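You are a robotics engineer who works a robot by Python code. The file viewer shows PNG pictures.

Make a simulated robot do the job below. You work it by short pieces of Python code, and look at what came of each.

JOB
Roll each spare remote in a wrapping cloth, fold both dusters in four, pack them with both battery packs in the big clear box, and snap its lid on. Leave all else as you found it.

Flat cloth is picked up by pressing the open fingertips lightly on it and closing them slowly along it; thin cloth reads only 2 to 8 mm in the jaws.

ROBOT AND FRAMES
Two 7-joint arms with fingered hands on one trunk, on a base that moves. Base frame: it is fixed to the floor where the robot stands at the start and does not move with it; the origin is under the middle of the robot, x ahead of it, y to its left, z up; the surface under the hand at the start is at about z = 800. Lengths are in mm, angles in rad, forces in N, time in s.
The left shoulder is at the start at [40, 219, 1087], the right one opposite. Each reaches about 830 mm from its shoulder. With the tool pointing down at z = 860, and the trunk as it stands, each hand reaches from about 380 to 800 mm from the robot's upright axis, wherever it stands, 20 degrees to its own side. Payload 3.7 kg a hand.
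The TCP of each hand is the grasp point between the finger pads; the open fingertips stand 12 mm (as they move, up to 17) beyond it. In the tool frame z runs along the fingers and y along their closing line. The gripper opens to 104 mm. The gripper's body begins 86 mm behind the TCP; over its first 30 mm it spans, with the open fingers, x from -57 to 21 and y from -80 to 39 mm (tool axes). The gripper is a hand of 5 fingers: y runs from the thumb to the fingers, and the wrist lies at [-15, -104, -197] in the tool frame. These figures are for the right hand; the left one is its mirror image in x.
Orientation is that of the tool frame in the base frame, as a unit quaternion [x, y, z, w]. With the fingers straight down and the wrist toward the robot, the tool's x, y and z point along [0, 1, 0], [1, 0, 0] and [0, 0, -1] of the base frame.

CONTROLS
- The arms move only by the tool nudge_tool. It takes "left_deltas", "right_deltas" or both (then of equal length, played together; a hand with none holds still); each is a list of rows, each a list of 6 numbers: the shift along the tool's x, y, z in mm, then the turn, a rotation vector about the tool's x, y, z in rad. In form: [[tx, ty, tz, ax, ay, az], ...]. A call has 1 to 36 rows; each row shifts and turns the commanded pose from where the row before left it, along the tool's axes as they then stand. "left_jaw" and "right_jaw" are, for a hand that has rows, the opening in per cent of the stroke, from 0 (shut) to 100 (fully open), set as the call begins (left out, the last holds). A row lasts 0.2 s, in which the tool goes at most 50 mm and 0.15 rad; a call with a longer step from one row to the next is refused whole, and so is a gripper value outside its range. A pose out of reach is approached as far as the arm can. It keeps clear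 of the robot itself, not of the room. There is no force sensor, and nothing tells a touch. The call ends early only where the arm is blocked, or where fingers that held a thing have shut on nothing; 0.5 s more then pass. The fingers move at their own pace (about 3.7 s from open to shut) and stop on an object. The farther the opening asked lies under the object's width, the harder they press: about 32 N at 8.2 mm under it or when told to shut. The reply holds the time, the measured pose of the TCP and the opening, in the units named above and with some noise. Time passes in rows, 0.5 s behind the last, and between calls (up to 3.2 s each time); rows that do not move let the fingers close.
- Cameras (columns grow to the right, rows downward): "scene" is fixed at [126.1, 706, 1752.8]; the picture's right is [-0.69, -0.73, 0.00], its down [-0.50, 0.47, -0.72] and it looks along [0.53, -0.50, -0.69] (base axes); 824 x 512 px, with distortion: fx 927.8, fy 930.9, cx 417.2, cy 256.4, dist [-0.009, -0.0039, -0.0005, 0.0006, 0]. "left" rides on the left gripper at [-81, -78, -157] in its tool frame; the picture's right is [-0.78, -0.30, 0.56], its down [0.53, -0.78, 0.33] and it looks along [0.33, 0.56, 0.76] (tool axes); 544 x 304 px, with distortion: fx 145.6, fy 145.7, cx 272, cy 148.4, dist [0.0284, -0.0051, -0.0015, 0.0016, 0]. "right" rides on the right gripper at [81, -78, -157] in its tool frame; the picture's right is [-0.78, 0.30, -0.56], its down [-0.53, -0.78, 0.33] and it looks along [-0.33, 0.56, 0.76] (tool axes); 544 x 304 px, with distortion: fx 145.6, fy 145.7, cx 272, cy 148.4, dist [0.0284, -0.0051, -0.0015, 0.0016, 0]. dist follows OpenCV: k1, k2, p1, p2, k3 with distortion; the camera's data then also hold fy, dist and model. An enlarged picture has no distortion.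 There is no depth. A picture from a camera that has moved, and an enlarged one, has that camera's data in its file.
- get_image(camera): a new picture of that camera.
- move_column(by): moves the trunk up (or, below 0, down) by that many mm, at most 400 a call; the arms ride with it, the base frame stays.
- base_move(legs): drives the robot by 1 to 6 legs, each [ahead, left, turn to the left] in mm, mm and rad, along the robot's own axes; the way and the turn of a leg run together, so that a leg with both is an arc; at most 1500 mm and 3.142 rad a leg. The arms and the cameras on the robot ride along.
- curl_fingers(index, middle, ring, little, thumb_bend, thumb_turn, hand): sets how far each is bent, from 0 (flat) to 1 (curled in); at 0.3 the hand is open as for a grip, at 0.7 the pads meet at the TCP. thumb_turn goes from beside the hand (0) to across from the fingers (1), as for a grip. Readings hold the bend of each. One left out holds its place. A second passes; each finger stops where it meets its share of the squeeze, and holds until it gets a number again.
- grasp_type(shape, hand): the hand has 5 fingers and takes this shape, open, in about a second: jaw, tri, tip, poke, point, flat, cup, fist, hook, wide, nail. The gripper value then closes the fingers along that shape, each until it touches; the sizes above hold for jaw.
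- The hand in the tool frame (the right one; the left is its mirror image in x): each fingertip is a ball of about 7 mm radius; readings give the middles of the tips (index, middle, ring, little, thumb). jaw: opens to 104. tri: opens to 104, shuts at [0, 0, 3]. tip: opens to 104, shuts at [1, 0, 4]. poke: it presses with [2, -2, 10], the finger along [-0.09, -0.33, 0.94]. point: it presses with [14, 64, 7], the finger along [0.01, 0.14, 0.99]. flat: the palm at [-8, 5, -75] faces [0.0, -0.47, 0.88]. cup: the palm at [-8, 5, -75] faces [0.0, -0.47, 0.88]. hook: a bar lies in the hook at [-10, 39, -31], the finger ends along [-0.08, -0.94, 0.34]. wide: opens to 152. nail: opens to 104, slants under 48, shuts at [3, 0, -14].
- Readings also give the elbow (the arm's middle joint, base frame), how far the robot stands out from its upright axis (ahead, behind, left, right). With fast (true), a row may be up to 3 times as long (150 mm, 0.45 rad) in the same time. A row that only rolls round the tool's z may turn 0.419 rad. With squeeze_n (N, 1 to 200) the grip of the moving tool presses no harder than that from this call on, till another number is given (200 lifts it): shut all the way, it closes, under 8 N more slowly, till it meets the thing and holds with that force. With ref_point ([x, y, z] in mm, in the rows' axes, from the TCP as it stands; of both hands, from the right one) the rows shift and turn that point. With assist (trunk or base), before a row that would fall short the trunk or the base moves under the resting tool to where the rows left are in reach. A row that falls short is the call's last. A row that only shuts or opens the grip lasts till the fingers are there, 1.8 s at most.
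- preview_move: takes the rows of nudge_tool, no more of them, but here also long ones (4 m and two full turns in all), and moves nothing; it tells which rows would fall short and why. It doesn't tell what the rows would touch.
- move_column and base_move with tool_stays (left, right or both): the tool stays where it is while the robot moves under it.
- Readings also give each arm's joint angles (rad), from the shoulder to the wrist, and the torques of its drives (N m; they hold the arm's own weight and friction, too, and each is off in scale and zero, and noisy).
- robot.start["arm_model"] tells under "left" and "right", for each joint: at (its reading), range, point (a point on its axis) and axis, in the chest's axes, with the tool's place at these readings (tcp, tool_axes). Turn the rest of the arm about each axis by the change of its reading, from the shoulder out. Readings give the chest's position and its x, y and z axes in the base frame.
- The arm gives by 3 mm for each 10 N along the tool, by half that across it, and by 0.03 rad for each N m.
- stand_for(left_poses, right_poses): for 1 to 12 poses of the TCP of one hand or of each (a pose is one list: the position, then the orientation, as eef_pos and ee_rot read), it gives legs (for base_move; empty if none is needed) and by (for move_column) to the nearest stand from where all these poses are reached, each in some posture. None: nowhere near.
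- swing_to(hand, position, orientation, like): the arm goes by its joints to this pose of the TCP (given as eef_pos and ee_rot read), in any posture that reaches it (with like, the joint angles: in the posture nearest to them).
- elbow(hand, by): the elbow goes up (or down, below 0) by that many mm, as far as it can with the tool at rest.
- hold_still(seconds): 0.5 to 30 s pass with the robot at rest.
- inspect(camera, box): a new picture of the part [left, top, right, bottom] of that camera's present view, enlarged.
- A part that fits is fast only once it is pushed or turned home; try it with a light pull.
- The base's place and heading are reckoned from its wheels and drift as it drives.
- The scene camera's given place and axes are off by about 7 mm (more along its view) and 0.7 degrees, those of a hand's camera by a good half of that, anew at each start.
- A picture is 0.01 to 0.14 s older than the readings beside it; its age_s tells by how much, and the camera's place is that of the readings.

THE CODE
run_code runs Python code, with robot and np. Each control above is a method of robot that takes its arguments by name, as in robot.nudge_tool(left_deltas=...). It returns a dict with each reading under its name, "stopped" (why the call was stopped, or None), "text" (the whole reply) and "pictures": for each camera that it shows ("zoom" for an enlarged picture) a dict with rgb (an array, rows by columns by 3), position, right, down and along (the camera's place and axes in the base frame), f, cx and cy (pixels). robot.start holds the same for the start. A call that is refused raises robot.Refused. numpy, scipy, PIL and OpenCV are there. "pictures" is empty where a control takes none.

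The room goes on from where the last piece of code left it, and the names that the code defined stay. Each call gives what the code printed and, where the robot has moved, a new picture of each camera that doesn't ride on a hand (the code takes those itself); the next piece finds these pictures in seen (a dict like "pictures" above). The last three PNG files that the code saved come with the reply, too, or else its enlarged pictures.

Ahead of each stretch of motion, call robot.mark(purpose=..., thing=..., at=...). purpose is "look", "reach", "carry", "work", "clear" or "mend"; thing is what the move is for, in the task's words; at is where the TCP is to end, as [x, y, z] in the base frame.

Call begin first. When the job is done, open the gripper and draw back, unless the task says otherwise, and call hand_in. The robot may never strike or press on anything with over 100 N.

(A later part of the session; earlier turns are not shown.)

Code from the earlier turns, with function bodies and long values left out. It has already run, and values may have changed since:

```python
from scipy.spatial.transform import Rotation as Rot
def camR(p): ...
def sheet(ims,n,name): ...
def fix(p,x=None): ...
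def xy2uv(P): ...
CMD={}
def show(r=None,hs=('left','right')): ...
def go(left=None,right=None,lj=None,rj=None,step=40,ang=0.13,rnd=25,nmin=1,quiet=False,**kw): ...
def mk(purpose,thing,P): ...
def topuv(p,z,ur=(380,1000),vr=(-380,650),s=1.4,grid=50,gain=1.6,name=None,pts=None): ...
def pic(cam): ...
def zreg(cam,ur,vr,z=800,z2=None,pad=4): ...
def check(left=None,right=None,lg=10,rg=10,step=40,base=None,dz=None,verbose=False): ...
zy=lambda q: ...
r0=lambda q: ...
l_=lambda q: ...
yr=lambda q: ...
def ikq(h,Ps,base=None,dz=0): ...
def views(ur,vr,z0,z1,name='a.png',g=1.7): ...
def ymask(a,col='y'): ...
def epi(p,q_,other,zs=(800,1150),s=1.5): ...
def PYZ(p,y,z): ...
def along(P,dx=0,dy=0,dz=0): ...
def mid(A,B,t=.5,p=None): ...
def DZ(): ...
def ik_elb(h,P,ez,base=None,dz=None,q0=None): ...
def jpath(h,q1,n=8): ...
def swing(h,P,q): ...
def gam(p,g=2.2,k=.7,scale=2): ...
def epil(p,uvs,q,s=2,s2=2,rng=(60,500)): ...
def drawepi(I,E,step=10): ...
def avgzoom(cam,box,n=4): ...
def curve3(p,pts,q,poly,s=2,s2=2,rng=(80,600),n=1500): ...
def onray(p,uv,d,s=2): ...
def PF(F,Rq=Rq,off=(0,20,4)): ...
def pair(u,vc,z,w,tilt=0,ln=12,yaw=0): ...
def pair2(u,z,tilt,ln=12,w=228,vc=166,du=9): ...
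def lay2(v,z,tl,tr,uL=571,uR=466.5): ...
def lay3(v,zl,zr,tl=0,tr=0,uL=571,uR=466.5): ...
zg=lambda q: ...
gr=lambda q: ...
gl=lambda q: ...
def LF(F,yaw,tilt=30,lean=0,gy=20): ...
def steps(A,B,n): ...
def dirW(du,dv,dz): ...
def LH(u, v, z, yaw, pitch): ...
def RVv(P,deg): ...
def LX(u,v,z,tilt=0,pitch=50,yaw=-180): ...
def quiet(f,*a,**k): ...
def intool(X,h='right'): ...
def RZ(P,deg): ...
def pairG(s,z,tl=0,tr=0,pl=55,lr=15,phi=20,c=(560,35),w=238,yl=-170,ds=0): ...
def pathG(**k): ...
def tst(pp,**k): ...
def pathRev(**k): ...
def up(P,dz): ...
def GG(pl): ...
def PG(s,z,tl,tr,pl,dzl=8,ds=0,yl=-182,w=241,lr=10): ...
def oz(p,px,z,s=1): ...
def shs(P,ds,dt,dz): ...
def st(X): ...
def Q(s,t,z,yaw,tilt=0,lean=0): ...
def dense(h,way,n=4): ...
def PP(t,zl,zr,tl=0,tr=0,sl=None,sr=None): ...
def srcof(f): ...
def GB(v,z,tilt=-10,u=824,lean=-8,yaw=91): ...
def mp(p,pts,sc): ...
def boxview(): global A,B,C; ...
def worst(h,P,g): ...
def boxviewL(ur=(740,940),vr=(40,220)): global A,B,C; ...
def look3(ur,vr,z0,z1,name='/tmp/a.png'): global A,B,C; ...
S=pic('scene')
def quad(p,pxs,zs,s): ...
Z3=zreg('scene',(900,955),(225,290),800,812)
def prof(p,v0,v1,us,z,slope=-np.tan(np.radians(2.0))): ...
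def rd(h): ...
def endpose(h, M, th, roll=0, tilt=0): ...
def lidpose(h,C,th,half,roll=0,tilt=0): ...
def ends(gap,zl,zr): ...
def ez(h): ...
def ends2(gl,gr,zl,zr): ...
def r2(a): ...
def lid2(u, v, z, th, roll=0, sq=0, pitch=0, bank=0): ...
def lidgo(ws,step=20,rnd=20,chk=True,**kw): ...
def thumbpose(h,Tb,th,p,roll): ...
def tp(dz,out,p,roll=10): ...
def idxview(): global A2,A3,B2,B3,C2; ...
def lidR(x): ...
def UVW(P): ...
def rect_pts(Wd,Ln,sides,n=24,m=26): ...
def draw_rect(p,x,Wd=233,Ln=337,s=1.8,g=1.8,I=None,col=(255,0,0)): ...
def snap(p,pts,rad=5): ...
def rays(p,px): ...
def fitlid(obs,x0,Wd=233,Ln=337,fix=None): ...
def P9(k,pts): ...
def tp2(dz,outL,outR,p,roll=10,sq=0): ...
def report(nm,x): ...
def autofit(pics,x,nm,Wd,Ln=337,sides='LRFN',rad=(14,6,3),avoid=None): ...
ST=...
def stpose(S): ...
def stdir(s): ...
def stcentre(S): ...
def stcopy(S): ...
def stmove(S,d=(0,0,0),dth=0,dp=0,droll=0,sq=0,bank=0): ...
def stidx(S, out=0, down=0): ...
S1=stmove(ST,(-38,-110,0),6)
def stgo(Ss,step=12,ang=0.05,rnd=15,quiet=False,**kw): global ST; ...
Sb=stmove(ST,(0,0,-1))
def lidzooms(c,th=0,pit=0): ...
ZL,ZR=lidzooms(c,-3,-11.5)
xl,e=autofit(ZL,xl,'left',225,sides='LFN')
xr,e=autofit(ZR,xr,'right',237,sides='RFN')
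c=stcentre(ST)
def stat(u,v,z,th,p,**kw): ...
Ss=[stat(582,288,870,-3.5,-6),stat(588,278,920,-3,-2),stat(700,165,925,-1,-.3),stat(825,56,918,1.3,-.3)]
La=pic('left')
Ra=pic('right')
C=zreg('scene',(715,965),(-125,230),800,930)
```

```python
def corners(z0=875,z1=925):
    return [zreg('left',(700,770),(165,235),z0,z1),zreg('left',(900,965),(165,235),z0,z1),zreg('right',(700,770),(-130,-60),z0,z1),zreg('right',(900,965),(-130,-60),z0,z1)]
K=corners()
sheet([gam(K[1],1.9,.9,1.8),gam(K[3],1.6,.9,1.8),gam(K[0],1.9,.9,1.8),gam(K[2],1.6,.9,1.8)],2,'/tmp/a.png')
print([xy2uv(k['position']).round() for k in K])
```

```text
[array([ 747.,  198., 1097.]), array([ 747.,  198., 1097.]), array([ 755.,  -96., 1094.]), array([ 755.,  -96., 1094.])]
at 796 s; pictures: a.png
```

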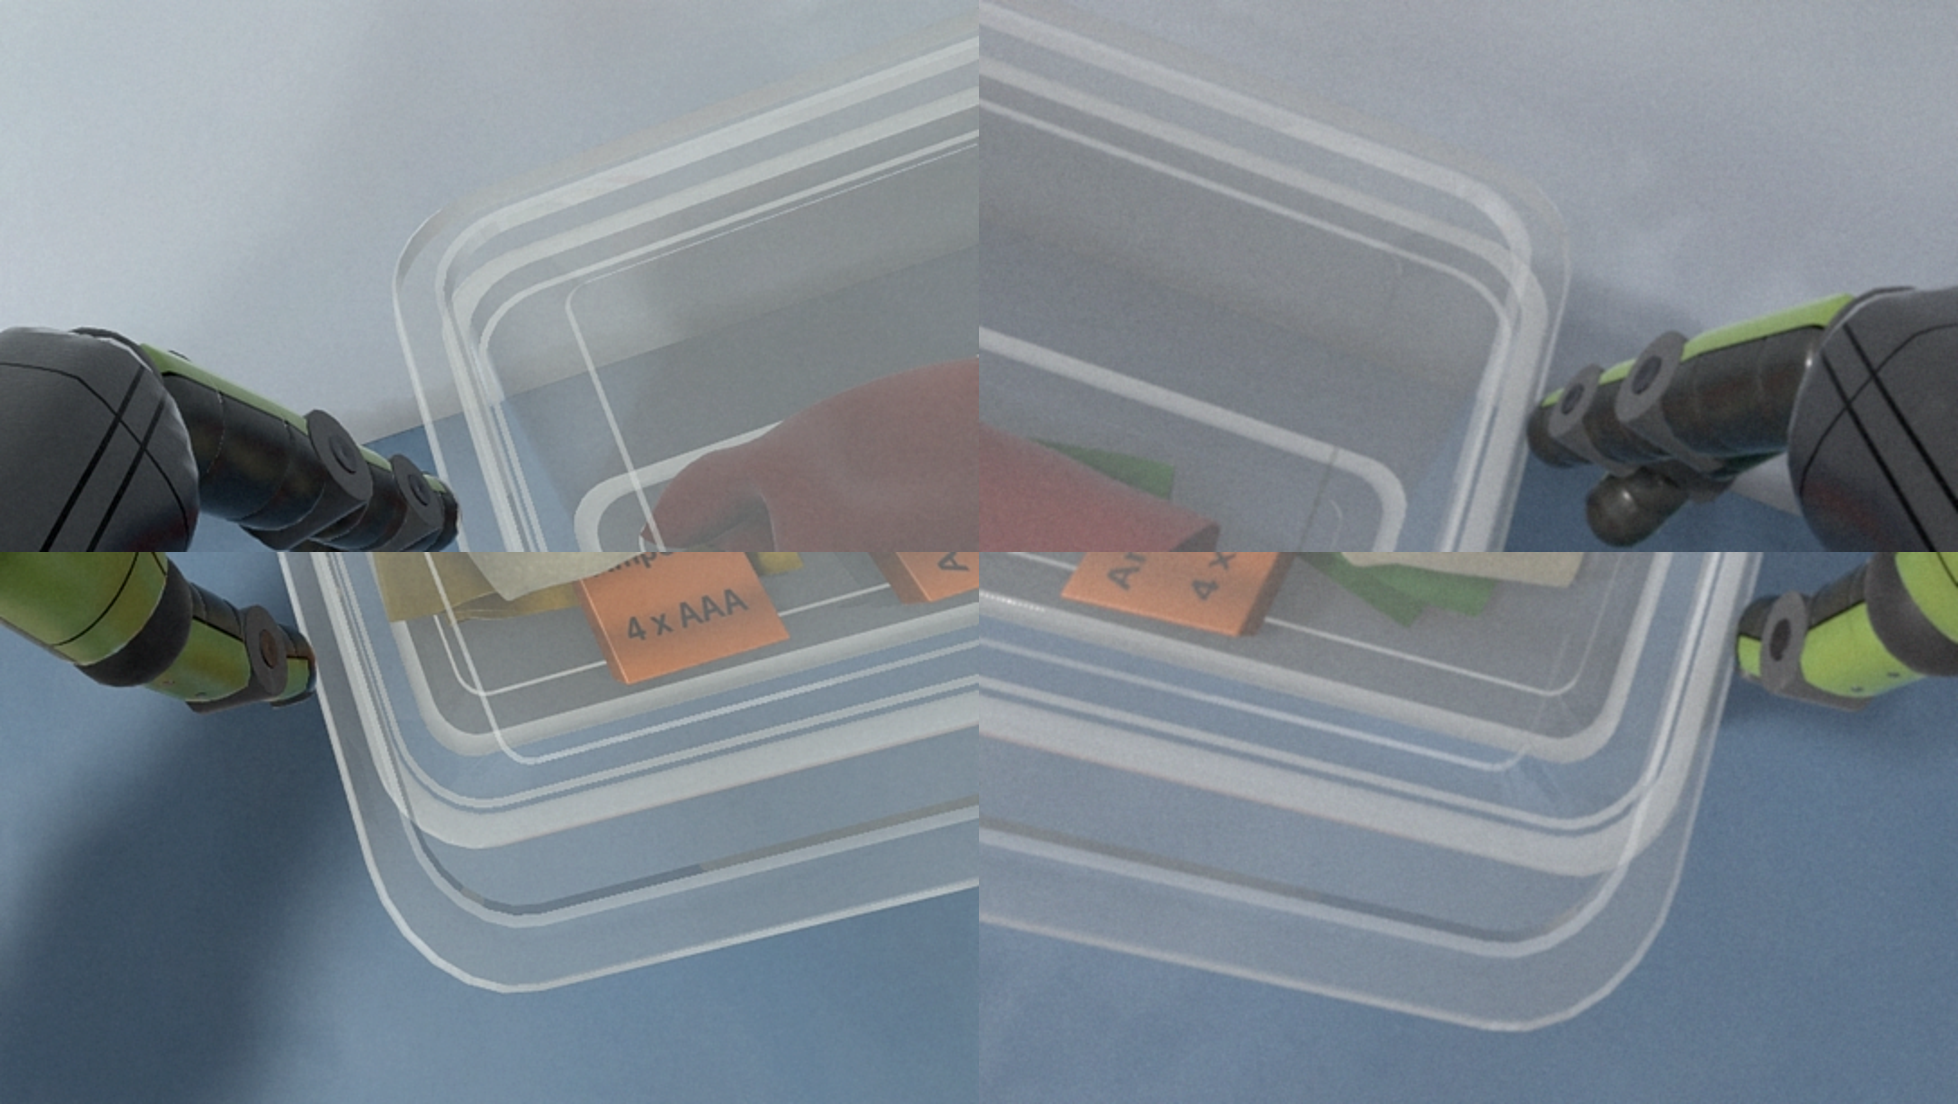

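```python
def pts(p,pxs,z,s=1.8): return np.array([oz(p,px,z,s)[:2] for px in pxs]).round(1).tolist()
zl=924.5; zr=922.5
print('L lid near',pts(K[0],[(560,436),(975,334)],zl),'rim near',pts(K[0],[(520,290),(975,172)],884))
print('L lid left',pts(K[0],[(282,8),(375,308)],zl),pts(K[1],[(396,315),(440,470)],zl),'rim left',pts(K[0],[(312,8),(385,228)],884),pts(K[1],[(447,335),(505,535)],884))
print('R lid near',pts(K[2],[(6,367),(521,476)],zr),'rim near',pts(K[2],[(6,185),(581,320)],884))
print('R lid right',pts(K[2],[(781,13),(696,328)],zr),pts(K[3],[(590,280),(532,520)],zr),'rim right',pts(K[2],[(769,8),(701,248)],884),pts(K[3],[(567,330),(520,540)],884))
print('L far lid',pts(K[1],[(470,187),(960,14)],zl),'rim far',pts(K[1],[(520,250),(975,90)],884))
print('R far lid',pts(K[3],[(100,10),(520,170)],zr),'rim far',pts(K[3],[(5,58),(490,240)],884))
ims=[topuv(K[1],884,(900,975),(160,235),6,grid=10,gain=1.9),topuv(K[3],884,(900,975),(-135,-60),6,grid=10,gain=1.6),topuv(K[1],zl,(900,975),(160,235),6,grid=10,gain=1.9),topuv(K[3],zr,(900,975),(-135,-60),6,grid=10,gain=1.6),
topuv(K[0],884,(700,775),(160,235),6,grid=10,gain=1.9),topuv(K[2],884,(700,775),(-135,-60),6,grid=10,gain=1.6),topuv(K[0],zl,(700,775),(160,235),6,grid=10,gain=1.9),topuv(K[2],zr,(700,775),(-135,-60),6,grid=10,gain=1.6)]
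sheet(ims,4,'/tmp/a.png')
```

```text
L lid near [[711.2, 189.7], [713.0, 125.4]] rim near [[726.6, 185.6], [728.9, 91.8]]
L lid left [[787.0, 215.6], [732.5, 213.2]] [[910.4, 218.4], [873.5, 217.6]] rim left [[794.3, 212.1], [743.1, 209.8]] [[938.0, 213.2], [882.9, 212.9]]
R lid near [[713.7, -26.2], [716.2, -99.0]] rim near [[727.5, 7.5], [731.1, -100.7]]
R lid right [[790.0, -117.5], [738.6, -118.3]] [[922.7, -112.8], [866.5, -115.1]] rim right [[798.1, -119.2], [747.9, -119.7]] [[943.1, -114.9], [885.9, -118.3]]
L far lid [[935.9, 198.2], [935.3, 102.3]] rim far [[955.2, 191.9], [955.4, 87.0]]
R far lid [[943.2, -6.4], [944.0, -92.9]] rim far [[959.9, 24.4], [960.8, -91.4]]
at 796 s; pictures: a.png
```

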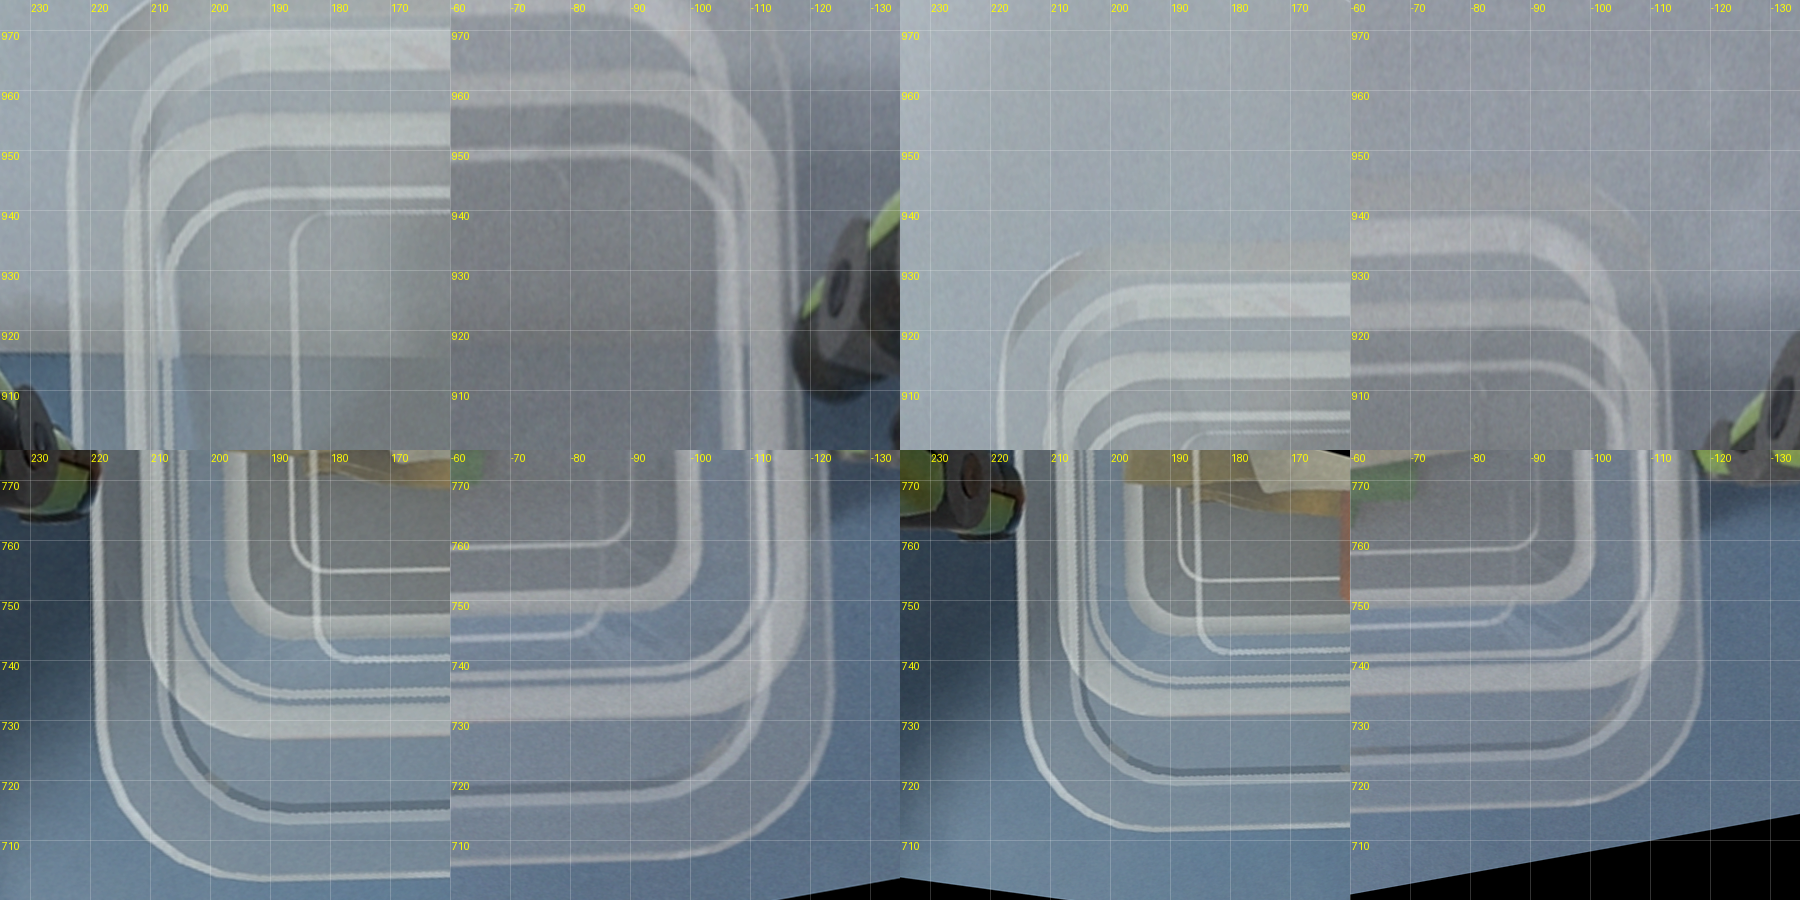

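```python
r=stgo([stmove(ST,(13.5,-2.8,-18))],step=8)
K=corners(875,905)
sheet([gam(K[1],1.9,.9,1.8),gam(K[3],1.6,.9,1.8),gam(K[0],1.9,.9,1.8),gam(K[2],1.6,.9,1.8)],2,'/tmp/a.png')
def cornertops(zl,zr,name='/tmp/b.png'):
    ims=[topuv(K[1],886,(900,975),(160,235),6,grid=10,gain=1.9),topuv(K[3],884,(900,975),(-135,-60),6,grid=10,gain=1.6),topuv(K[1],zl,(900,975),(160,235),6,grid=10,gain=1.9),topuv(K[3],zr,(900,975),(-135,-60),6,grid=10,gain=1.6),
    topuv(K[0],886,(710,785),(160,235),6,grid=10,gain=1.9),topuv(K[2],884,(710,785),(-135,-60),6,grid=10,gain=1.6),topuv(K[0],zl,(710,785),(160,235),6,grid=10,gain=1.9),topuv(K[2],zr,(710,785),(-135,-60),6,grid=10,gain=1.6)]
    sheet(ims,4,name)
cornertops(905,903)
```

```text
min: hands 244 box 8 wallR 112 wallB 58 table 127 ikL -0 ikR -0 rows [0, 0, 0, 0, 0, 0, 0] of 1
left cmd [833.9 225.  902.6] err [-0.7  1.1  1.7] tau [15.75, -8.15, 5.18, 6.59, 0.92, 2.32, 0.23] tips [[-8.8, 58.2, 2.4], [8.6, 55.0, 3.6], [3.6, -50.7, 2.8]]
right cmd [ 844.7 -118.6  901.7] err [-0.4 -8.6 -1. ] tau [15.6, -3.33, 5.82, 6.04, 2.12, 0.2, 0.12] tips [[7.7, 54.3, 3.3], [-7.9, 54.9, 3.9], [-2.1, -52.4, 1.7]]
t 797.3 stopped None
  left [833.2 226.  904.3] err [-0.7  1.1  1.7] [-0.   0.3 -0.3] gap 87.3 elb [ 510.  502. 1071.] q [1.0, 0.19, -1.08, 1.2, 0.55, -1.05, 1.13]
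  right [ 844.2 -127.1  900.7] err [-0.4 -8.6 -1. ] [-0.7 -0.   0.9] gap 90.7 elb [ 441. -205. 1129.] q [1.05, 0.85, -1.1, 0.98, 1.52, -0.75, 0.14]
at 803 s; pictures: scene, a.png, b.png
```

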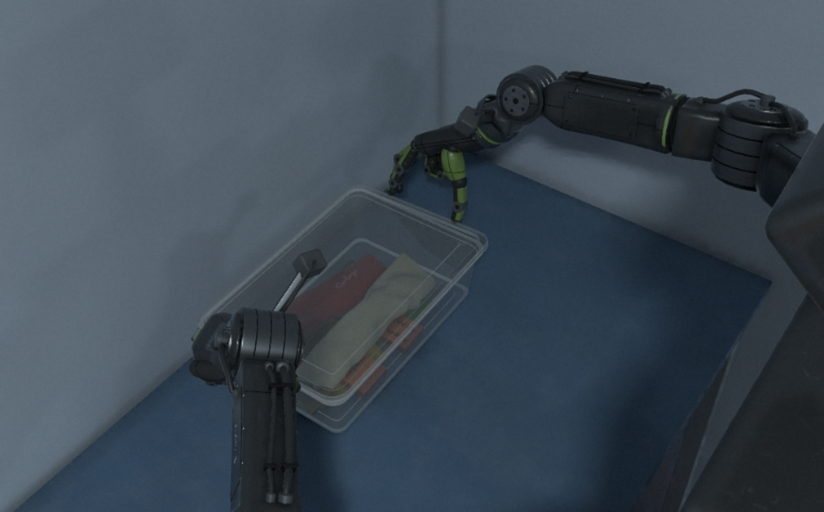

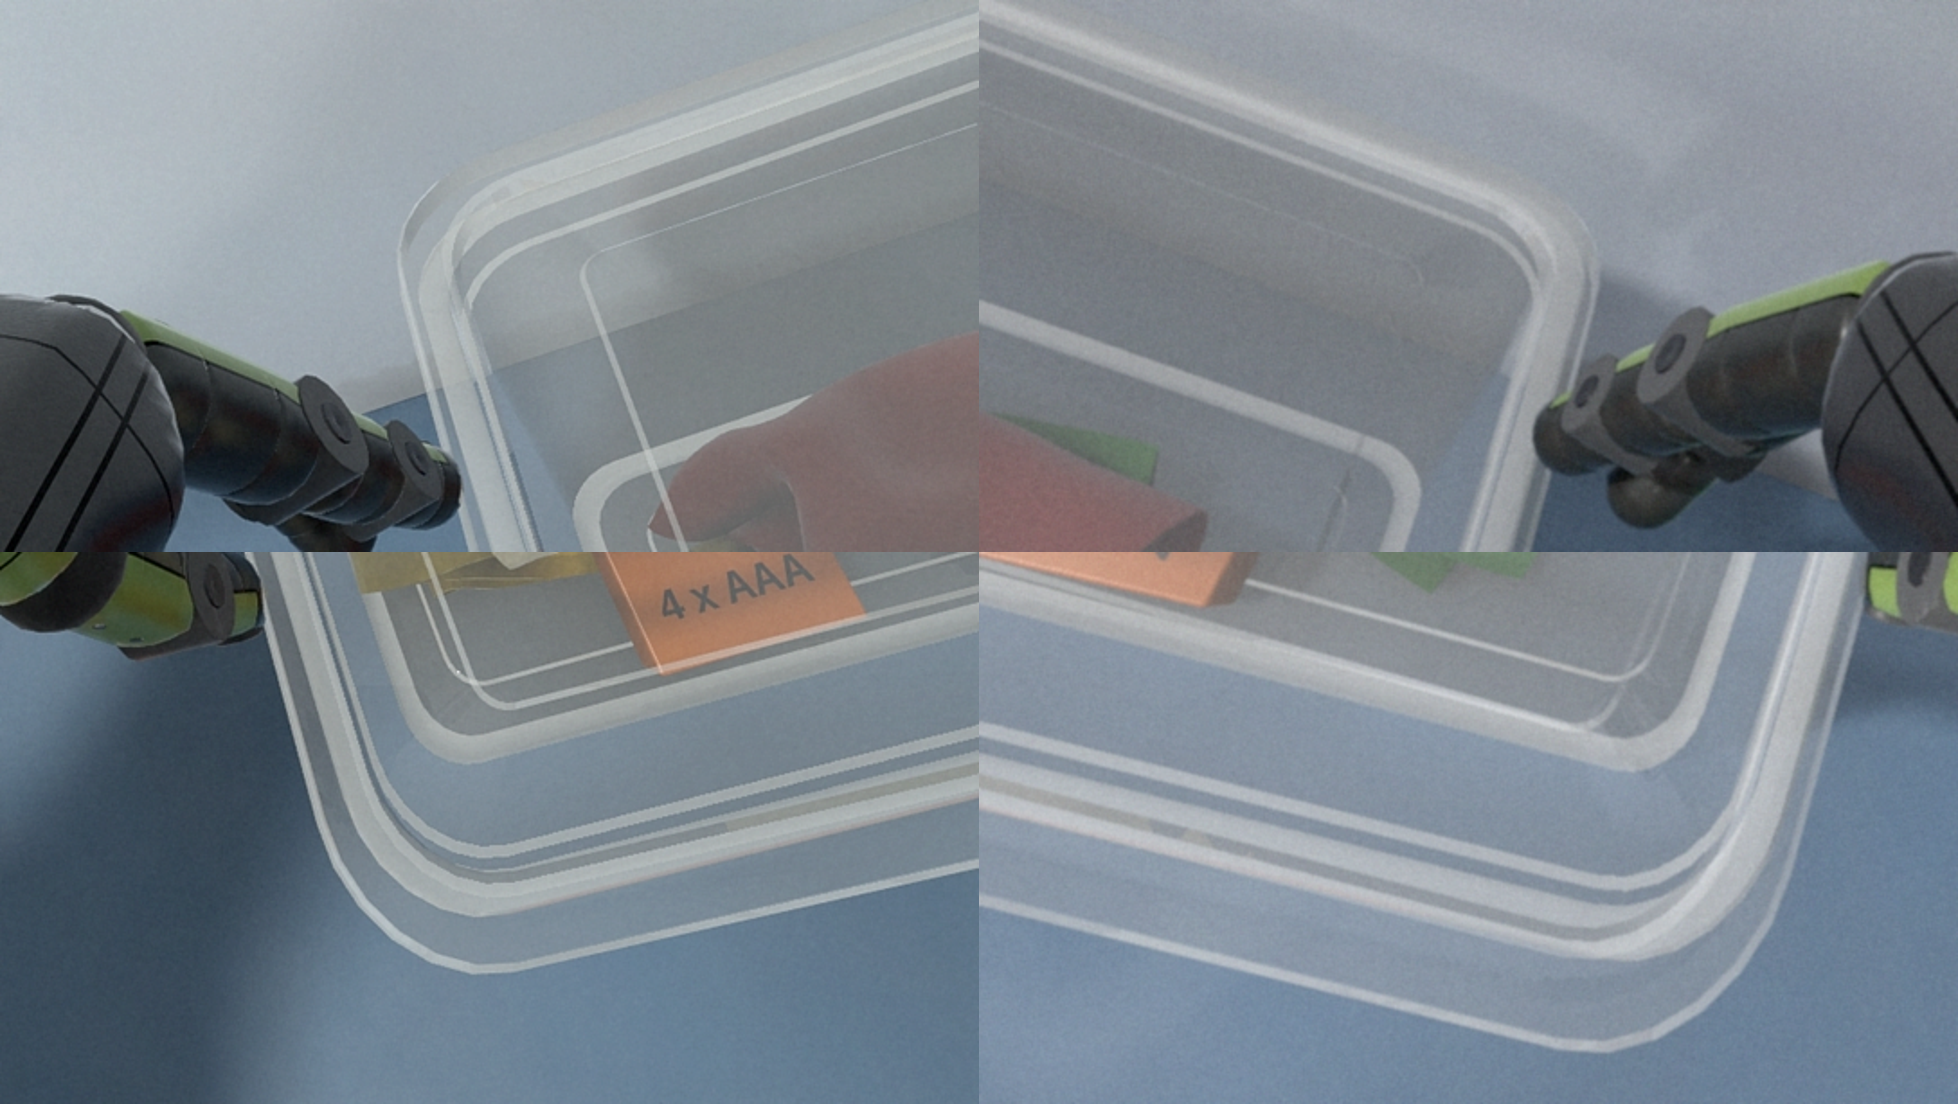

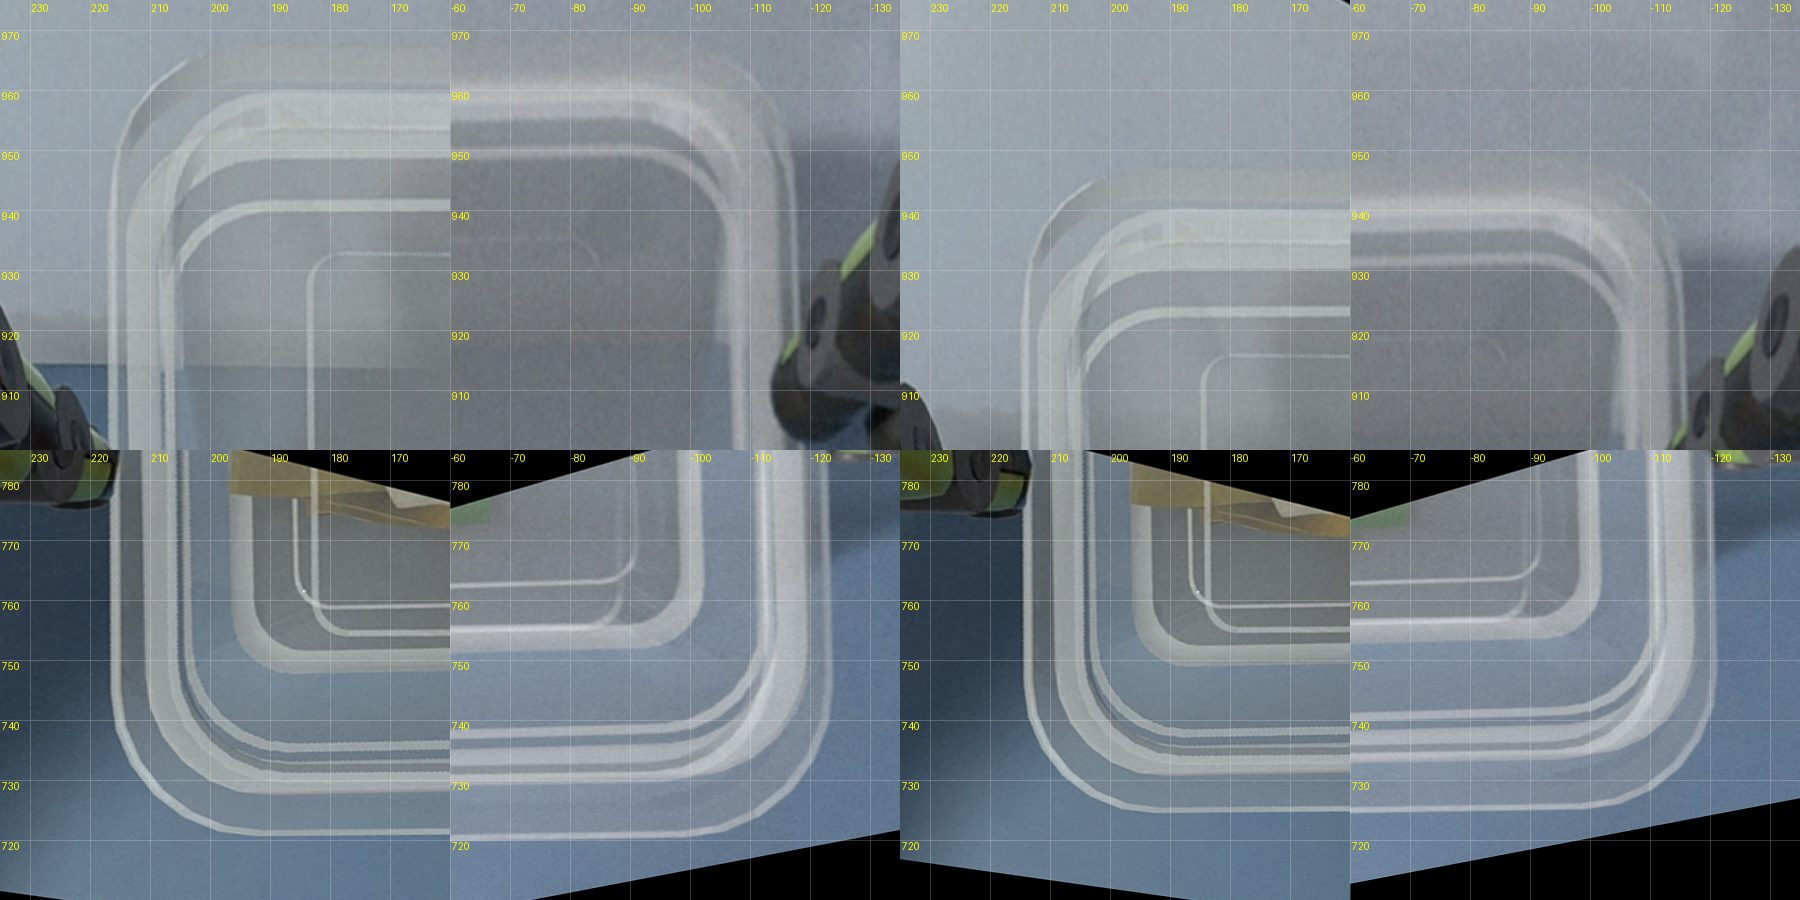

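```python
def scorners():
    return [zreg('scene',(905,965),(165,225),875,905),zreg('scene',(880,965),(-135,-60),875,905),zreg('scene',(720,780),(165,225),875,905),zreg('scene',(720,800),(-135,-60),875,905)]
SC=scorners()
sheet([gam(p,1.9,.9,1.15) for p in SC],2,'/tmp/b.png')
idxview()
```

```text
Traceback (most recent call last):
  File "code351", line 18, in <lambda>
    f=lambda cam,p,d=16: zreg(cam,(p[0]-d,p[0]+d),(p[1]-d,p[1]+d),p[2]-10,p[2]+10)
                         ~~~~^^^^^^^^^^^^^^^^^^^^^^^^^^^^^^^^^^^^^^^^^^^^^^^^^^^^^
  File "code10", line 109, in zreg
    full=pic(cam); return zbox(cam,full,[W(u,v,zz) for u in ur for v in vr for zz in (z,z2 or z)],pad)
  File "code10", line 102, in pic
    return fix(p) if cam=='scene' else p
           ~~~^^^
  File "code7", line 6, in fix
    q=dict(p); Rr=Rot.from_rotvec(x[:3]); M=camR(p)
                  ~~~~~~~~~~~~~~~^^^^^^^
TypeError: float() argument must be a string or a real number, not 'dict'
at 803 s; pictures: b.png
```

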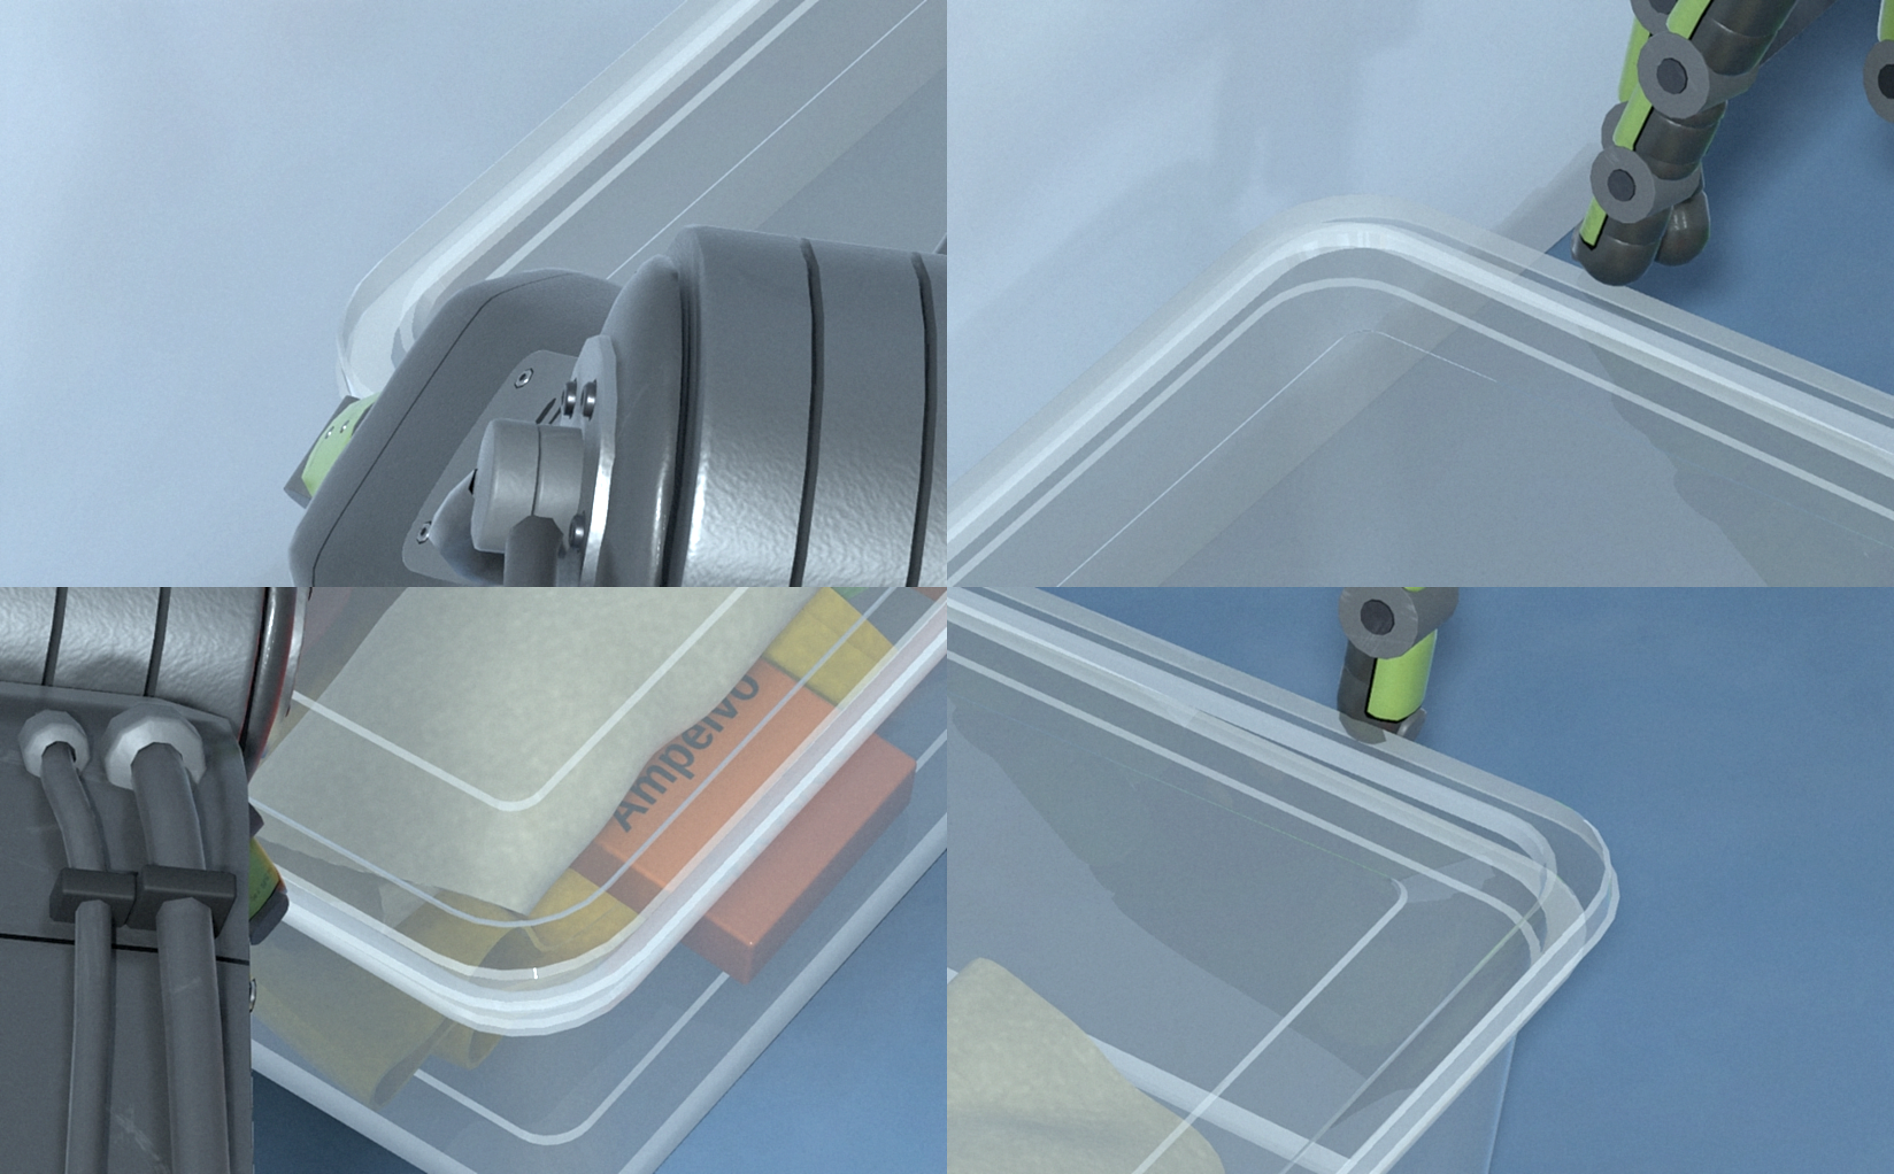

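```python
print(srcof(fix)); print(srcof(camR))
rawS=robot.get_image(camera='scene')['pictures']['scene']
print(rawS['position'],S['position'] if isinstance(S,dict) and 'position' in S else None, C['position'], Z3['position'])
```

```text
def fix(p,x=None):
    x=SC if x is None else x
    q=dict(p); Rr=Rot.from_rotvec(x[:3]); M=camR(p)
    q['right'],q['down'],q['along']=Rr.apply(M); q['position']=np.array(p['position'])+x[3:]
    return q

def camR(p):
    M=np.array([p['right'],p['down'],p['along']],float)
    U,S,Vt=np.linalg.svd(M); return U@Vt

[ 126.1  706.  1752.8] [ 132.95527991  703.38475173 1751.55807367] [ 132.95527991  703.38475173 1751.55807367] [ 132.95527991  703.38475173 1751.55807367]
at 803 s; pictures: none, as the robot has not moved
```

```python
Rr_,_=Rot.align_vectors(camR(S),camR(rawS))
SC=np.r_[Rr_.as_rotvec(),np.array(S['position'])-np.array(rawS['position'])]; print(SC)
r=stgo([stmove(ST,(2.2,-1.0,-3),0.33),stmove(ST,(2.2,-1.0,-9),0.33,-1.0)],step=3,rnd=2)
K=corners(875,900)
sheet([gam(K[1],1.9,.9,1.8),gam(K[3],1.6,.9,1.8),gam(K[0],1.9,.9,1.8),gam(K[2],1.6,.9,1.8)],2,'/tmp/a.png')
cornertops(896,894)
SK=scorners()
sheet([gam(p,1.9,.9,1.15) for p in SK],2,'/tmp/c.png')
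```

```text
[ 1.25821683e-02 -3.24566840e-03  5.09030491e-04  6.85527991e+00
 -2.61524827e+00 -1.24192633e+00]
min: hands 244 box -2 wallR 116 wallB 55 table 117 ikL -0 ikR -0 rows [0, 0, 0, 0, 0, 0, 0] of 1
left cmd [835.1 223.9 893.6] err [-0.7 -1.   2.8] tau [15.13, -6.14, 5.31, 5.01, 0.74, 1.32, 0.42] tips [[-9.1, 56.2, 4.0], [8.6, 55.0, 3.6], [3.7, -50.5, 3.3]]
right cmd [ 847.9 -119.5  892.7] err [-0.3 -5.   0.1] tau [13.71, -1.57, 4.52, 4.99, 1.51, 0.08, 0.44] tips [[9.6, 55.7, 3.7], [-7.9, 54.9, 3.9], [-4.4, -51.5, 1.6]]
t 804.6 stopped None
  left [834.4 223.  896.4] err [-0.7 -1.   2.8] [-0.3  0.2  0.5] gap 92.9 elb [ 509.  502. 1069.] q [1.0, 0.19, -1.11, 1.19, 0.52, -1.0, 1.15]
  right [ 847.5 -124.6  892.8] err [-0.3 -5.   0.1] [-0.4  0.4 -0.4] gap 90.7 elb [ 445. -200. 1126.] q [1.04, 0.83, -1.11, 0.94, 1.59, -0.72, 0.05]
at 805 s; pictures: scene, a.png, b.png, c.png
```

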